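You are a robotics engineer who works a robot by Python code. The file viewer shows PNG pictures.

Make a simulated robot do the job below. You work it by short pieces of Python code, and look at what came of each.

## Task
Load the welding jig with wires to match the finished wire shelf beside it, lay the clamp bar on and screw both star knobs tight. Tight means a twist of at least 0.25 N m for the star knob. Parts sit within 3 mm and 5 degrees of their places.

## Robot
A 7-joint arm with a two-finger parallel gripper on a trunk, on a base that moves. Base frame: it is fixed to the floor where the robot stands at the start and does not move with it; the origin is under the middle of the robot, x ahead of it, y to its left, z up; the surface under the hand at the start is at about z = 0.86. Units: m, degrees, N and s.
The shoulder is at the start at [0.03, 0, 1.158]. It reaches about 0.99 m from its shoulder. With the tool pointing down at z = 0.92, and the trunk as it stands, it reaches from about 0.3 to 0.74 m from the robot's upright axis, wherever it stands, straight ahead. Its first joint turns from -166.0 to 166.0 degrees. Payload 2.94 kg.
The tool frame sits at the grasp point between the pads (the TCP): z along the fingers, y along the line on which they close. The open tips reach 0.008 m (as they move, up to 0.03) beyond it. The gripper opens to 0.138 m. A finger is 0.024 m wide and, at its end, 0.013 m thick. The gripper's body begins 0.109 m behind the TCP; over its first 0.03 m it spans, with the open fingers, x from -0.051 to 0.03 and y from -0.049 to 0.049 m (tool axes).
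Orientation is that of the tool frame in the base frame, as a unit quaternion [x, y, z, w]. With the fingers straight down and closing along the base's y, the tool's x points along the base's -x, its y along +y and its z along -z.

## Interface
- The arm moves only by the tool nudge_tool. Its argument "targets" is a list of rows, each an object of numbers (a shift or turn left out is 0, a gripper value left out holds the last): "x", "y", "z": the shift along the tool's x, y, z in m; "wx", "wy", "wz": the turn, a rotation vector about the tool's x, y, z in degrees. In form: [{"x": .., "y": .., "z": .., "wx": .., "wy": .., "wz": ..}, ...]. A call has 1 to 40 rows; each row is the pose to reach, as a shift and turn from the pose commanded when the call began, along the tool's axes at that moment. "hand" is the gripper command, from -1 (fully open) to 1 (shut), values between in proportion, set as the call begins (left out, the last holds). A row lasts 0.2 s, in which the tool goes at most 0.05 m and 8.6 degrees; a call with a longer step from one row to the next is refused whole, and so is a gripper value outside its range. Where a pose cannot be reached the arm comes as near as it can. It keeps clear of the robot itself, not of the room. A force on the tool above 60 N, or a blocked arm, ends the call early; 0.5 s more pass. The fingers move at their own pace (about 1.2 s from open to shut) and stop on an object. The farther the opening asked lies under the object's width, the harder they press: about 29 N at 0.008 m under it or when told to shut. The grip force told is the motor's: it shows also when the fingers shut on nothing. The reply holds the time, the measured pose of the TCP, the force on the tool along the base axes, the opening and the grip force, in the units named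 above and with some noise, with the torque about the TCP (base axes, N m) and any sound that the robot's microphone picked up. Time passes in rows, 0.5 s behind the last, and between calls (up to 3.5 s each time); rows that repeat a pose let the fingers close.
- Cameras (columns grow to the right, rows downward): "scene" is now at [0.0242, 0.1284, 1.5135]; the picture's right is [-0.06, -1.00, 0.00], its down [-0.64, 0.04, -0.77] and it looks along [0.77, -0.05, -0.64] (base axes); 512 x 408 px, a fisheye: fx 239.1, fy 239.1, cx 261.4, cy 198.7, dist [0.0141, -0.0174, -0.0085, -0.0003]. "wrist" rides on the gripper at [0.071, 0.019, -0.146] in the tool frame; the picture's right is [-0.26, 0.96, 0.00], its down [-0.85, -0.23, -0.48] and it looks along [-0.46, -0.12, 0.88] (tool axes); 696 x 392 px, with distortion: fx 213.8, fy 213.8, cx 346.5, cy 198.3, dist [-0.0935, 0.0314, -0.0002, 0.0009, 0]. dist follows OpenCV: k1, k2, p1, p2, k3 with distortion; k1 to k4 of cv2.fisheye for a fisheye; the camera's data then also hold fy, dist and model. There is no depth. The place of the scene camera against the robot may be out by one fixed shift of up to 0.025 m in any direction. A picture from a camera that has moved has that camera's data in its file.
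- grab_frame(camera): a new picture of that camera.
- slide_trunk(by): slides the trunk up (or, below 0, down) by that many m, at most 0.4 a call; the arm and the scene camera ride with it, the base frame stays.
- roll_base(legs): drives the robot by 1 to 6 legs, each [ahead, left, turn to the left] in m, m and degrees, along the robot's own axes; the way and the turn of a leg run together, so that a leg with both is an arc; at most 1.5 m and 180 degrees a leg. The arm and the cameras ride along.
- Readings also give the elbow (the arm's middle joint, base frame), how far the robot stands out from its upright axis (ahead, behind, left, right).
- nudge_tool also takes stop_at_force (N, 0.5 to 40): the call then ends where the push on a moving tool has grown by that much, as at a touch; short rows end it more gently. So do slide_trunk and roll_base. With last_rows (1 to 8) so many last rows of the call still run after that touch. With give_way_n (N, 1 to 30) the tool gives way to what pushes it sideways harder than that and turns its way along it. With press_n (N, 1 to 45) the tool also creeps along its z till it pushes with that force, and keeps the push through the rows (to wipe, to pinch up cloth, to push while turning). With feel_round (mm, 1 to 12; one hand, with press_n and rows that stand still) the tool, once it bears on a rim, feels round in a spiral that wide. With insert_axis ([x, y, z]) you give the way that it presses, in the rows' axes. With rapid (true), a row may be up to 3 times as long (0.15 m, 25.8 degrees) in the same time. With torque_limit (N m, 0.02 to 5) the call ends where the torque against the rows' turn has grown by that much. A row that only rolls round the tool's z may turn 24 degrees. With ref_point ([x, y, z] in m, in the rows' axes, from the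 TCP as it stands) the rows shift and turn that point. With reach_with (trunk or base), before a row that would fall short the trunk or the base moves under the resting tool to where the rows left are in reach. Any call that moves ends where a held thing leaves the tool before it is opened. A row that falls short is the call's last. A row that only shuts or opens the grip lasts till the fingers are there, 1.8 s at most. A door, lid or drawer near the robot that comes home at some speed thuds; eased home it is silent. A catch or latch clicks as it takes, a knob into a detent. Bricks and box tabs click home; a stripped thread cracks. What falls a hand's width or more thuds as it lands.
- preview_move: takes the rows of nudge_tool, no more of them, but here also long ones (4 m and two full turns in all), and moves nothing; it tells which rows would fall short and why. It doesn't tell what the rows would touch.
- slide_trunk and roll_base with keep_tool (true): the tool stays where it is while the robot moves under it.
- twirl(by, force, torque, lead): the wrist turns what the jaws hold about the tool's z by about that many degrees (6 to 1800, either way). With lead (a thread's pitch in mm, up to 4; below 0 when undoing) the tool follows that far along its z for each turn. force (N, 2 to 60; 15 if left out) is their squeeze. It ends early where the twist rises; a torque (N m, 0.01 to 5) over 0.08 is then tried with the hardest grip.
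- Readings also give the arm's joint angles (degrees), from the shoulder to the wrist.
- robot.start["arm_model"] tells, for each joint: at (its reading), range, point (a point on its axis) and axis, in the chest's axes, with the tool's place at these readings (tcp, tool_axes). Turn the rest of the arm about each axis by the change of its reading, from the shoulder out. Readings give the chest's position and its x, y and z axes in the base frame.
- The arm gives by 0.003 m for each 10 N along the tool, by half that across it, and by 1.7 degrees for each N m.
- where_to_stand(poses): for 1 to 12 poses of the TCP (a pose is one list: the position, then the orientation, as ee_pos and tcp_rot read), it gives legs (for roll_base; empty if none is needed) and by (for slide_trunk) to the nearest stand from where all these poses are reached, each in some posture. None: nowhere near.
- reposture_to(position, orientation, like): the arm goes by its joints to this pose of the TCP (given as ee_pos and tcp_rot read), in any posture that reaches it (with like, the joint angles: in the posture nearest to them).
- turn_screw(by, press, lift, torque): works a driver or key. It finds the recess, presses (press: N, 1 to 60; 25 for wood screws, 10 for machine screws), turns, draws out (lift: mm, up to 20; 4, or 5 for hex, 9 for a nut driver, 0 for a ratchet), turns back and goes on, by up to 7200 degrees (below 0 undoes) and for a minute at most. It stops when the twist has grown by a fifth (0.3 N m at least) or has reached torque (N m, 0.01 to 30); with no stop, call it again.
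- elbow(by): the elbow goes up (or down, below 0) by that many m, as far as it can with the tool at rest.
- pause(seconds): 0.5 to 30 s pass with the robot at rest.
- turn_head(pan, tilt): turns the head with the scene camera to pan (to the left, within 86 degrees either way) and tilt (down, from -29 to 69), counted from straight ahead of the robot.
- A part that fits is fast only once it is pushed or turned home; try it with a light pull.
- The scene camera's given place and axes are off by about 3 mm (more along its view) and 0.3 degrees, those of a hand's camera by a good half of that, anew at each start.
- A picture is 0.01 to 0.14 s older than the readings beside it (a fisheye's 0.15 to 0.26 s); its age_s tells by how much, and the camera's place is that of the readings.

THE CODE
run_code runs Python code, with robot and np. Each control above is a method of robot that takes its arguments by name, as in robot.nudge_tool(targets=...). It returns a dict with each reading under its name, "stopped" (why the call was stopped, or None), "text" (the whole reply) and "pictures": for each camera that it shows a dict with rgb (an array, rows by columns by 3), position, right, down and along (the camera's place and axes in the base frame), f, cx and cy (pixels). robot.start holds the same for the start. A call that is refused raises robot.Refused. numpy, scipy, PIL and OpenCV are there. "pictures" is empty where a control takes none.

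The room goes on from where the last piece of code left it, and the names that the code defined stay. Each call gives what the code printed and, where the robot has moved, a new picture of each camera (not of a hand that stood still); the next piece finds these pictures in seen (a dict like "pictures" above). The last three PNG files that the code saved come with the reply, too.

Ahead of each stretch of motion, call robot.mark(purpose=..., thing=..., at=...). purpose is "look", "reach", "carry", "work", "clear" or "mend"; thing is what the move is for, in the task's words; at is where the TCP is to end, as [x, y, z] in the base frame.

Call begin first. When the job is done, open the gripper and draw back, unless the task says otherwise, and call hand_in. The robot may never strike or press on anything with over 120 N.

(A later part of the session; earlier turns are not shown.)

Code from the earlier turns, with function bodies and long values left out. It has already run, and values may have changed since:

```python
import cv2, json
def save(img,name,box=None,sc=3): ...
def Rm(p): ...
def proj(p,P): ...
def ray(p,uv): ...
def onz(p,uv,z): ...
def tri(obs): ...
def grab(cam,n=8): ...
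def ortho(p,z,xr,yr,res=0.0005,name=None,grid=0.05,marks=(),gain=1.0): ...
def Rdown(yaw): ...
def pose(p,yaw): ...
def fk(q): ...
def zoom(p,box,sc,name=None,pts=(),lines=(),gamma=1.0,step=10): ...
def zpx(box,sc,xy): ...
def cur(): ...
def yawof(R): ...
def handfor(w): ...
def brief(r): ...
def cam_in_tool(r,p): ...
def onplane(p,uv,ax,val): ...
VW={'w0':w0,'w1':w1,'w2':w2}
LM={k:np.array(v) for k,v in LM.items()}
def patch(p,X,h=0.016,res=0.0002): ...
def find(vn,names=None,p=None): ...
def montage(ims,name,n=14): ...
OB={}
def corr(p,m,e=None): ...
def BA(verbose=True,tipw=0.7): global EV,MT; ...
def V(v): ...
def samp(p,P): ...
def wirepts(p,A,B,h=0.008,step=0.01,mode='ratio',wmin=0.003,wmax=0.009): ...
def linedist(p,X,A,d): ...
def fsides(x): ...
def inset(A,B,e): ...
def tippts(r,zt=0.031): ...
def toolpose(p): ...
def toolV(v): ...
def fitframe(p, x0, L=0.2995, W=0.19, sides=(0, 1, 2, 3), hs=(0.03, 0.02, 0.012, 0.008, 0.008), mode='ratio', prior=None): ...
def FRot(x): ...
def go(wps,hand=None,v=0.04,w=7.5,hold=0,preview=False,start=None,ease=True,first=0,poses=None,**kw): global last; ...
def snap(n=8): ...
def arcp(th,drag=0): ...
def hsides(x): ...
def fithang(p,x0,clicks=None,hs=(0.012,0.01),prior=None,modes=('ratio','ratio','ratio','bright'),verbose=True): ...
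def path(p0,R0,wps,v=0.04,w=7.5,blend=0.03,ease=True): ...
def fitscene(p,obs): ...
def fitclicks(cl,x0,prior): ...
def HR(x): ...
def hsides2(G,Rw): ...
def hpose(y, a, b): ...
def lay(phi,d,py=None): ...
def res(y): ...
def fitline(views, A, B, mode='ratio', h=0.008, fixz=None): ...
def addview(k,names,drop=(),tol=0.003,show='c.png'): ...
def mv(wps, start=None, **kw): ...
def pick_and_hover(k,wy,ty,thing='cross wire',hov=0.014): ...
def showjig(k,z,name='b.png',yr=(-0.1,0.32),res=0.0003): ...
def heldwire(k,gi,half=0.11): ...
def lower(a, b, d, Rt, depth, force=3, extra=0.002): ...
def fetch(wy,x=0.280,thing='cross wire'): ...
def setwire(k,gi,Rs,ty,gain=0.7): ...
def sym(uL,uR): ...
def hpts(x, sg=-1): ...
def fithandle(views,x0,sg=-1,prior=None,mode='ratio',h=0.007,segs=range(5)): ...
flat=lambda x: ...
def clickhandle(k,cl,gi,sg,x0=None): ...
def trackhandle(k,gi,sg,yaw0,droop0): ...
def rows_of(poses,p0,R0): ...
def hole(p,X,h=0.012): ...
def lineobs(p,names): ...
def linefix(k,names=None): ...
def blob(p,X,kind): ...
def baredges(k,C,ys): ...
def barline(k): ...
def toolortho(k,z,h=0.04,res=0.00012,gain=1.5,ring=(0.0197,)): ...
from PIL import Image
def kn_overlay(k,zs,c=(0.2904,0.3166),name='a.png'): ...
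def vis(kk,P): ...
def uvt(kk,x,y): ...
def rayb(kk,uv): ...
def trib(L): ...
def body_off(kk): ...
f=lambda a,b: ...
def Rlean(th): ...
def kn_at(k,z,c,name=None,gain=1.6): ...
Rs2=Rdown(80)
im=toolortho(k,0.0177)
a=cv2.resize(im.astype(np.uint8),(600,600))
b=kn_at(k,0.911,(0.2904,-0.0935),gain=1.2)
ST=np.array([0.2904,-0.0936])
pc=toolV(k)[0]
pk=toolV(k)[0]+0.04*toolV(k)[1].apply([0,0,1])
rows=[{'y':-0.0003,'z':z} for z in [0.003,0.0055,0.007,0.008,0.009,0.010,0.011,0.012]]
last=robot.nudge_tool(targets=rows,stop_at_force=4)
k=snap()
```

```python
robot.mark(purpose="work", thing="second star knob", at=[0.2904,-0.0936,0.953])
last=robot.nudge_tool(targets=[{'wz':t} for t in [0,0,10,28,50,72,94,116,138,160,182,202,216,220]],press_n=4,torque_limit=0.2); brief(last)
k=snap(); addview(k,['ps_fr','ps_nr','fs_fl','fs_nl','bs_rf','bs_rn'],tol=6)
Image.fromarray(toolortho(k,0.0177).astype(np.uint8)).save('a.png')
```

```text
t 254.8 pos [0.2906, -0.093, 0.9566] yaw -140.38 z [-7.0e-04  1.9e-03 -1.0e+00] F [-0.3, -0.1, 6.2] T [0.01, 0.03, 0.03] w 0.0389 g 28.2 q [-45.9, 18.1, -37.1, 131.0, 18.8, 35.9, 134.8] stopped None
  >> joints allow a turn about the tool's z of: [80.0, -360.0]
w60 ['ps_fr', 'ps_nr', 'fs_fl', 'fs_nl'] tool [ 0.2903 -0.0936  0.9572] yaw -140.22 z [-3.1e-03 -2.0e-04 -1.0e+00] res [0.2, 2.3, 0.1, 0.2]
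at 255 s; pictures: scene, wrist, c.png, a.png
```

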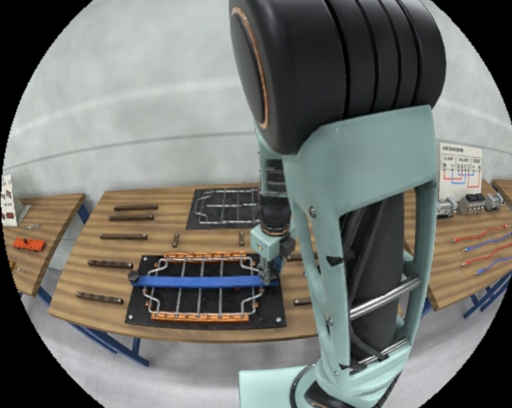

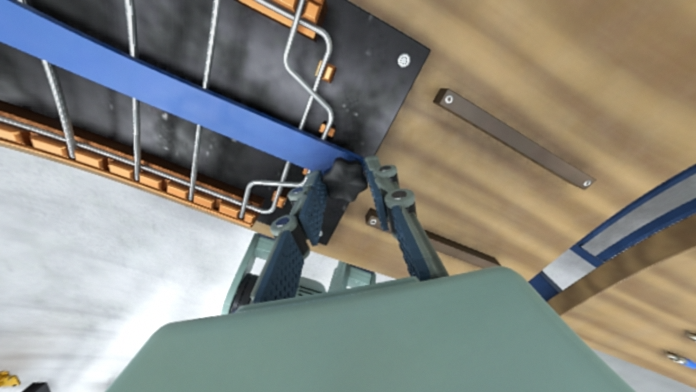

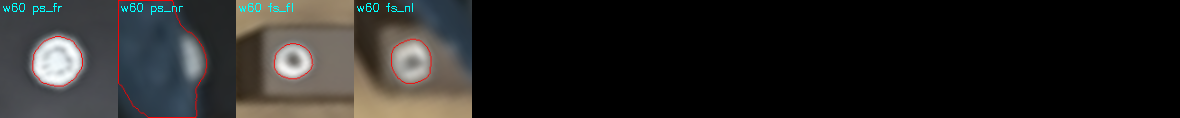

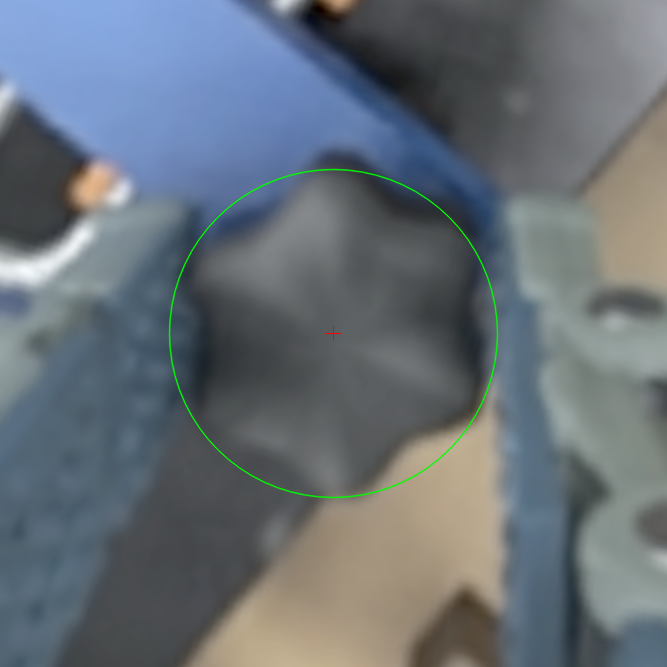

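```python
OB[k].pop('ps_nr',None)
last=robot.twirl(by=1800,force=15,torque=0.4,lead=1.0)
brief(last)
k=snap(); print(k)
Image.fromarray(toolortho(k,0.0177).astype(np.uint8)).save('a.png')
```

```text
t 320.4 pos [0.29, -0.0936, 0.9519] yaw 159.13 z [ 0.0023  0.0016 -1.    ] F [-0.1, 0.0, 0.3] T [0.02, -0.04, 0.02] w 0.0574 g 0.1 q [-69.4, 31.1, -66.3, 131.6, 43.5, 43.6, 172.7] stopped None
  >> mean force: [0.23, -0.08, -0.15]
  >> fingers rolled: 1140.0
  >> strokes: 7
w61
at 320 s; pictures: scene, wrist, a.png
```

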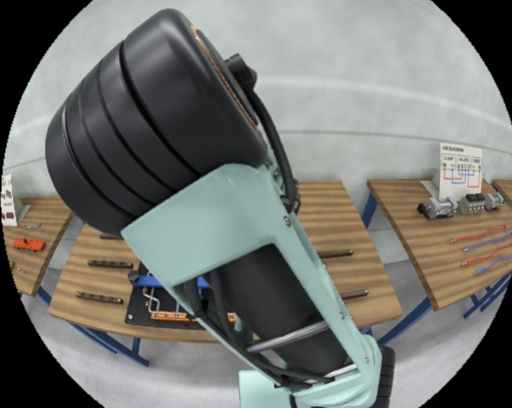

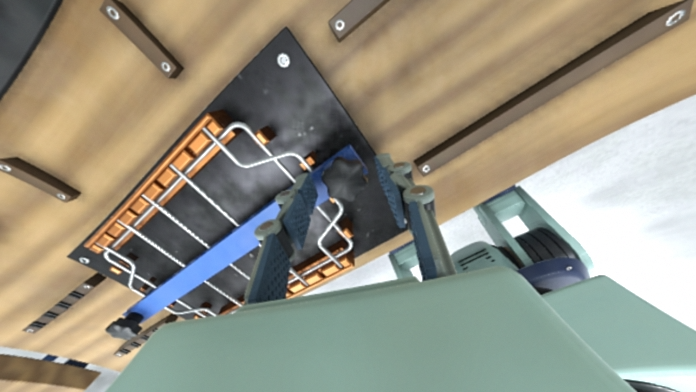

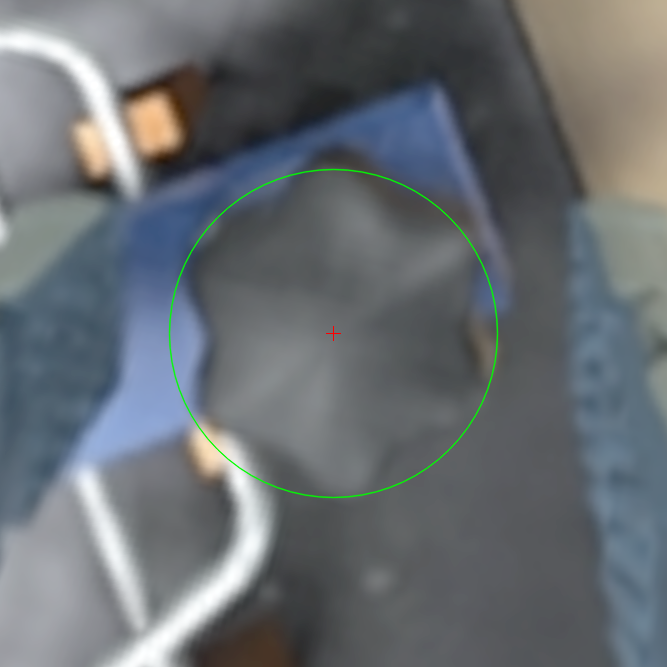

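```python
last=robot.twirl(by=1080,force=15,torque=0.4,lead=1.0)
brief(last)
k=snap(); print(k)
Image.fromarray(toolortho(k,0.0177).astype(np.uint8)).save('a.png')
zoom(V('w61'),(95,300,165,350),14,'b.png')
```

```text
t 342.9 pos [0.2901, -0.0926, 0.9503] yaw -120.77 z [ 7.2e-03 -5.0e-04 -1.0e+00] F [-0.2, 0.6, -0.9] T [0.03, 0.0, 0.01] w 0.0574 g 0.0 q [-51.6, 20.1, -43.5, 131.7, 23.7, 35.5, 110.8] stopped the twist at the wrist rose to the torque asked for
  >> mean force: [-0.07, 0.13, 0.17]
  >> fingers rolled: 109.0
  >> strokes: 3
  >> stopped: the twist at the wrist rose to the torque asked for
w62
at 343 s; pictures: scene, wrist, a.png, b.png
```

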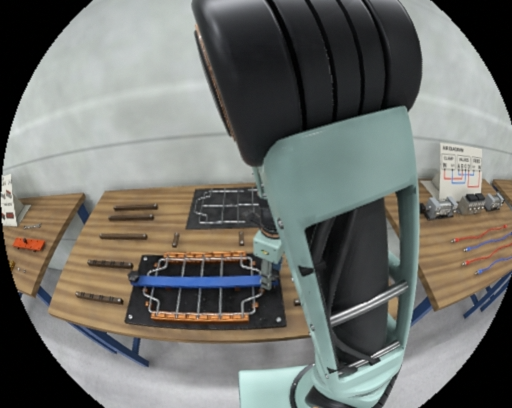

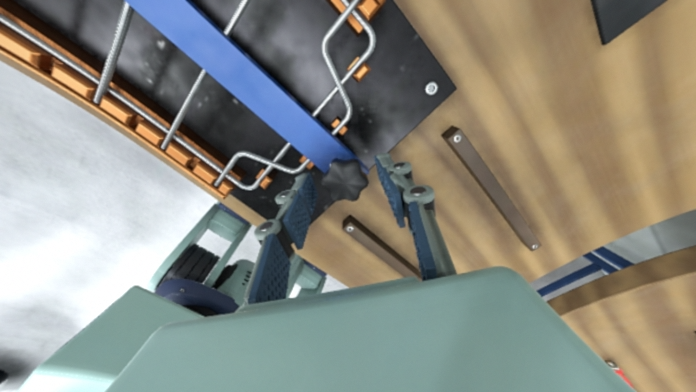

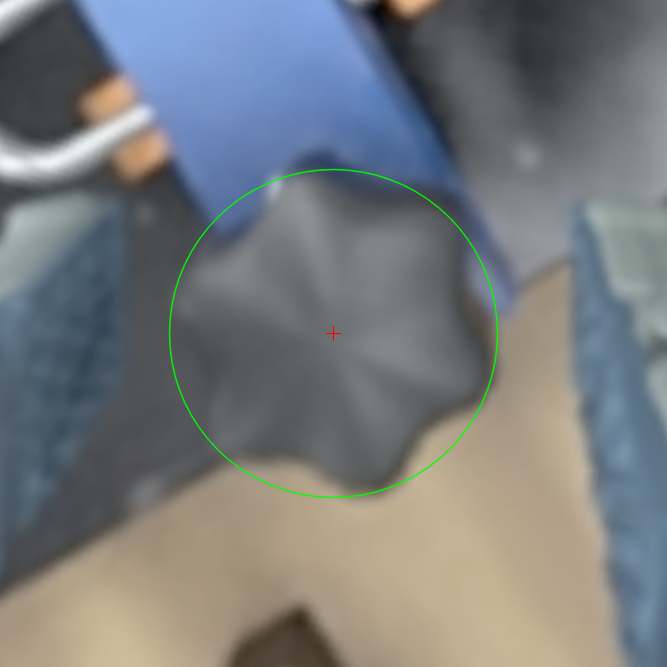

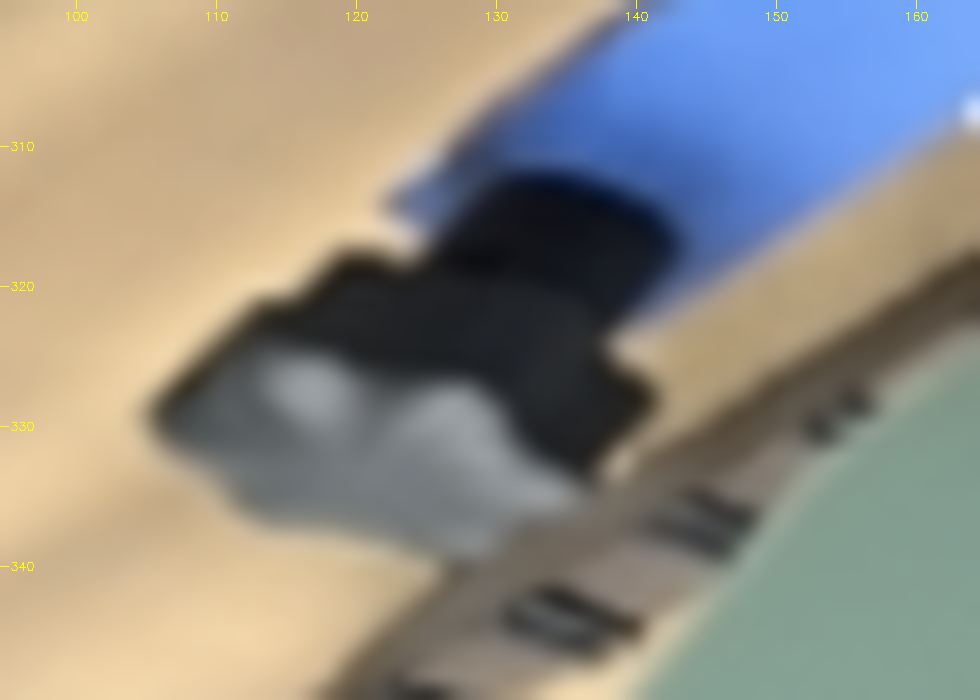

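```python
p0,R0=cur(); RC={'R':R0,'n':1}
robot.mark(purpose="clear", thing="second star knob", at=[0.34,-0.12,1.12])
mv([(np.array([0.2903,-0.0935,1.0]),R0),(np.array([0.34,-0.12,1.12]),R0)],start=np.array([0.2903,-0.0935,0.951]),v=0.035,hold=1)
k=snap(); addview(k,['ps_fr','ps_nr','fs_fl','fs_nl','bs_rf','bs_rn','fs_fr'],tol=6)
sc19=grab('scene',10)
zoom(sc19,(110,175,320,340),5,'a.png')
Image.fromarray(cv2.resize(V(k)['rgb'].astype(np.uint8),None,fx=1.8,fy=1.8,interpolation=cv2.INTER_CUBIC)).save('b.png')
```

```text
t 344.7 pos [0.3395, -0.1205, 1.1202] yaw -120.77 z [ 7.2e-03 -5.0e-04 -1.0e+00] F [-0.6, 0.6, 0.3] T [0.02, 0.0, 0.0] w 0.0574 g 0.0 q [-56.3, 7.0, -52.6, 111.6, 6.0, 64.0, 121.8] stopped None
  >> joints allow a turn about the tool's z of: [110.0, -290.0]
w63 ['ps_fr', 'ps_nr', 'fs_fl', 'fs_nl', 'bs_rn', 'fs_fr'] tool [ 0.3389 -0.1201  1.1215] yaw -120.86 z [ 5.4e-03 -2.0e-04 -1.0e+00] res [0.0, 0.1, 0.0, 0.2, 0.3, 0.1]
at 345 s; pictures: scene, wrist, c.png, a.png, b.png
```

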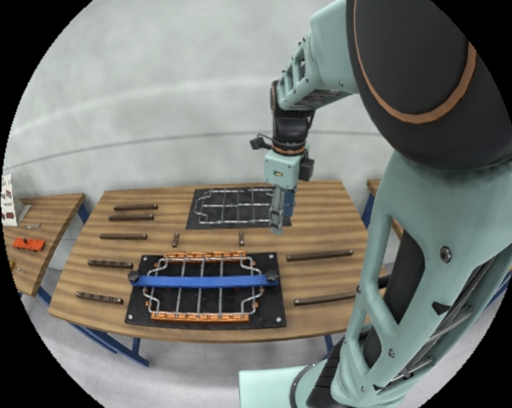

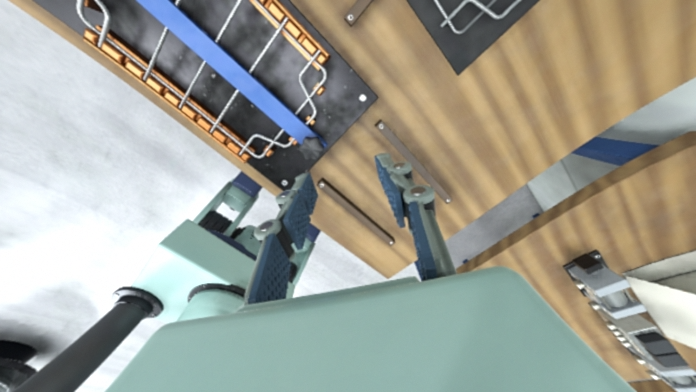

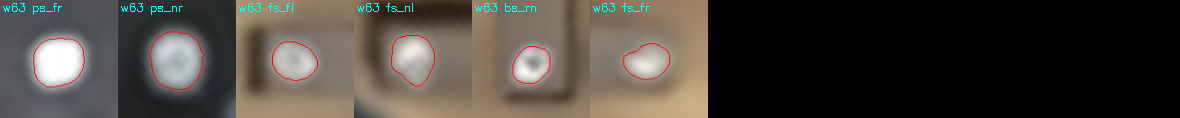

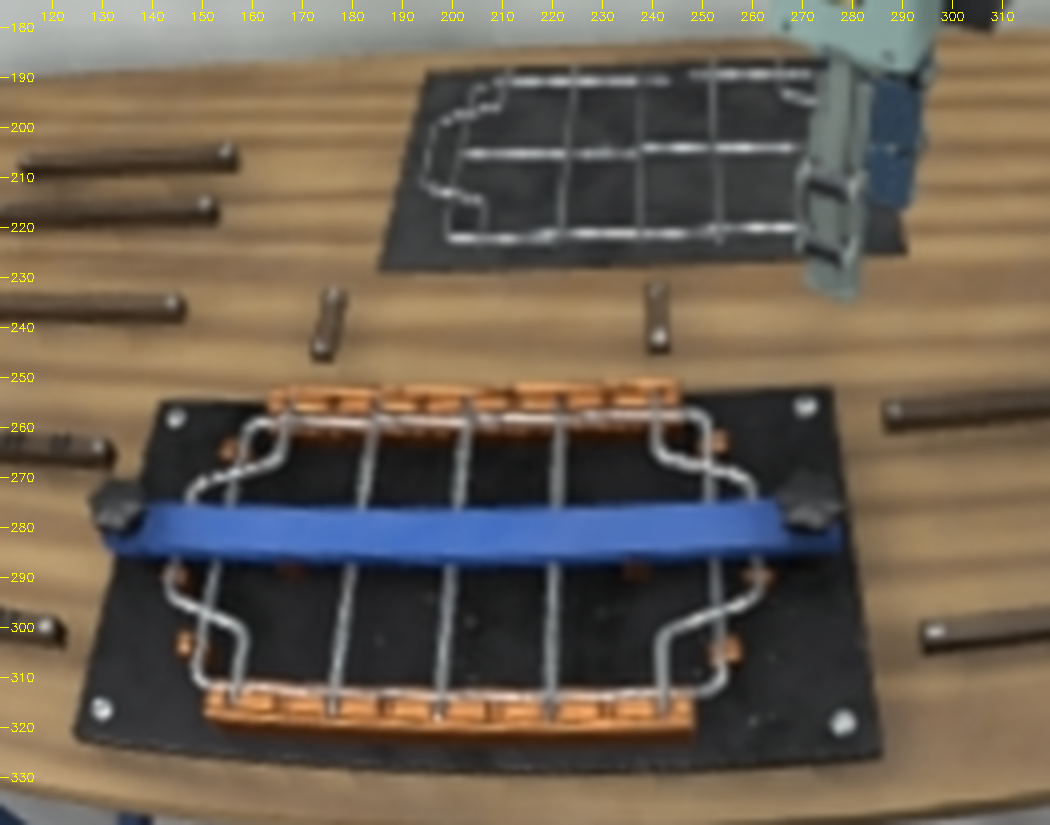

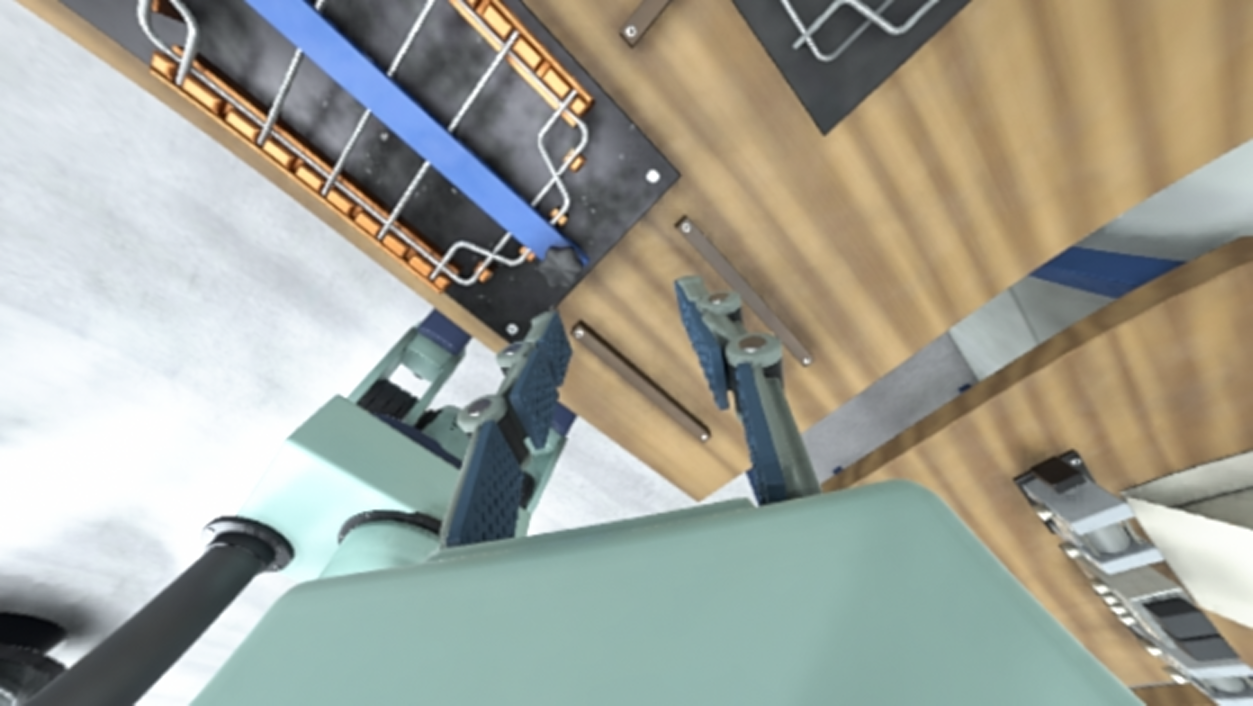

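```python
def ortho2(k,z,xr,yr,res=0.0004,marks=[]):
    p=V(k); X,Y=np.meshgrid(np.arange(xr[1],xr[0],-res),np.arange(yr[1],yr[0],-res),indexing='ij')
    P=np.stack([X,Y,np.full_like(X,z)],-1).reshape(-1,3)
    uv=np.nan_to_num(np.array(proj(p,P)),nan=-1).reshape(*X.shape,2).astype(np.float32)
    im=cv2.remap(p['rgb'].astype(np.float32),uv[...,0],uv[...,1],cv2.INTER_CUBIC).clip(0,255).astype(np.uint8).copy()
    for y in marks:
        j=int(round((yr[1]-y)/res))
        for i in range(0,im.shape[0],24): cv2.line(im,(j,i),(j,i+6),(255,0,0),1)
    return im
Image.fromarray(ortho2('w63',0.8955,(0.16,0.42),(-0.13,0.30),marks=[0.0516,0.1116,0.1716])).save('a.png')
zoom(V('w61'),(70,90,380,350),4,'b.png')
```

```text
at 345 s; pictures: a.png, b.png
```

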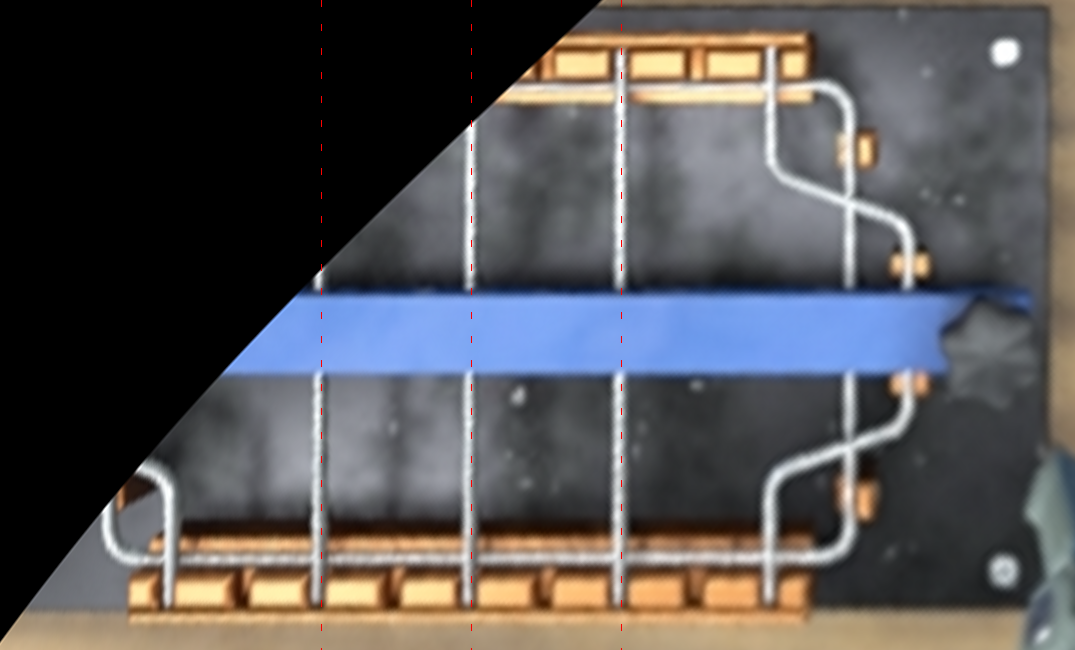

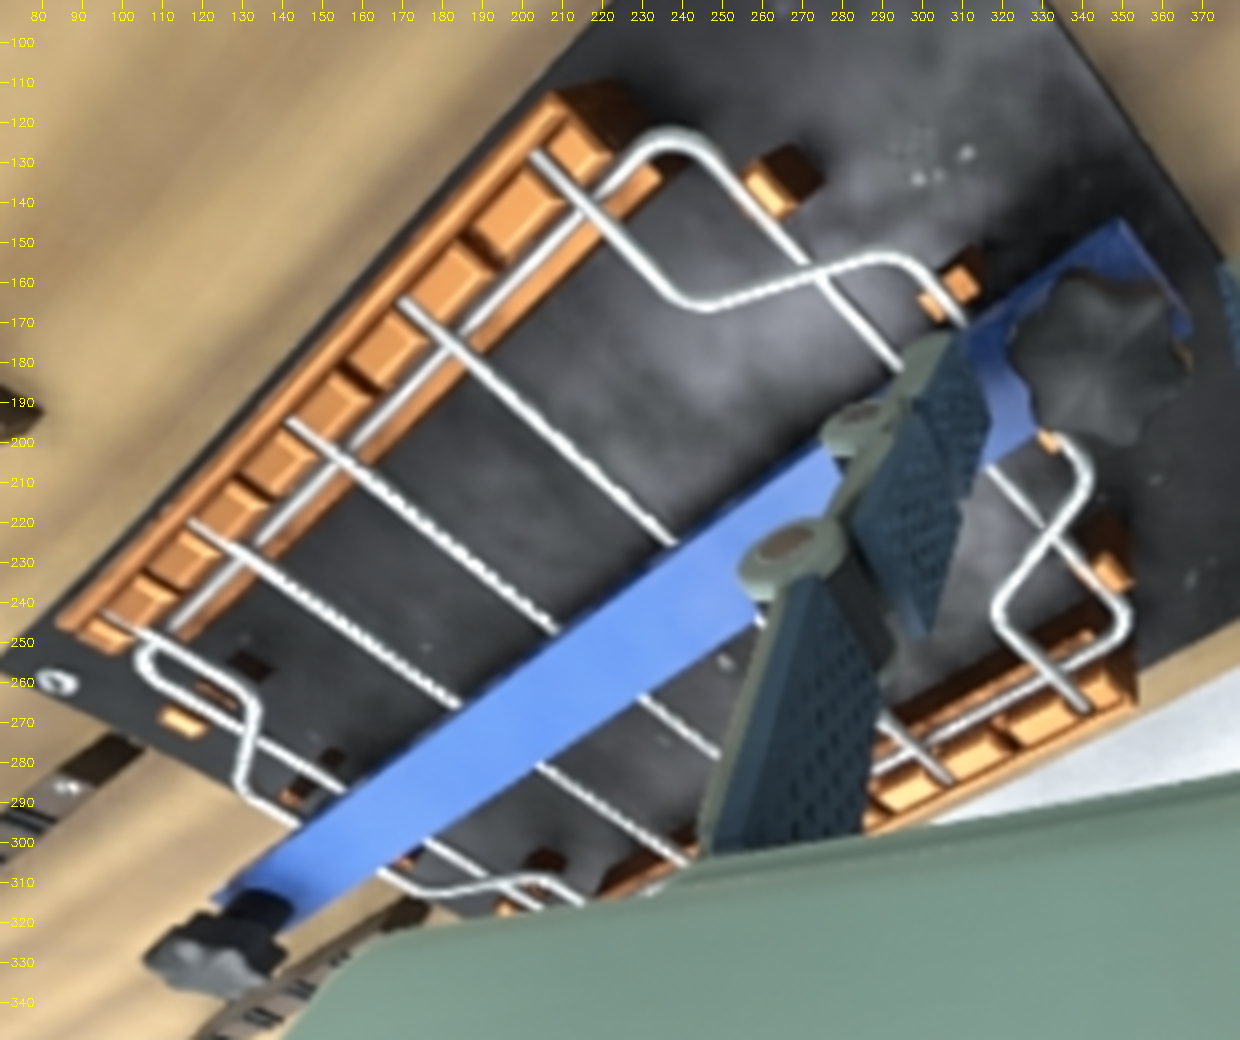

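Request:
hand_in()

```text
Handed in.
```

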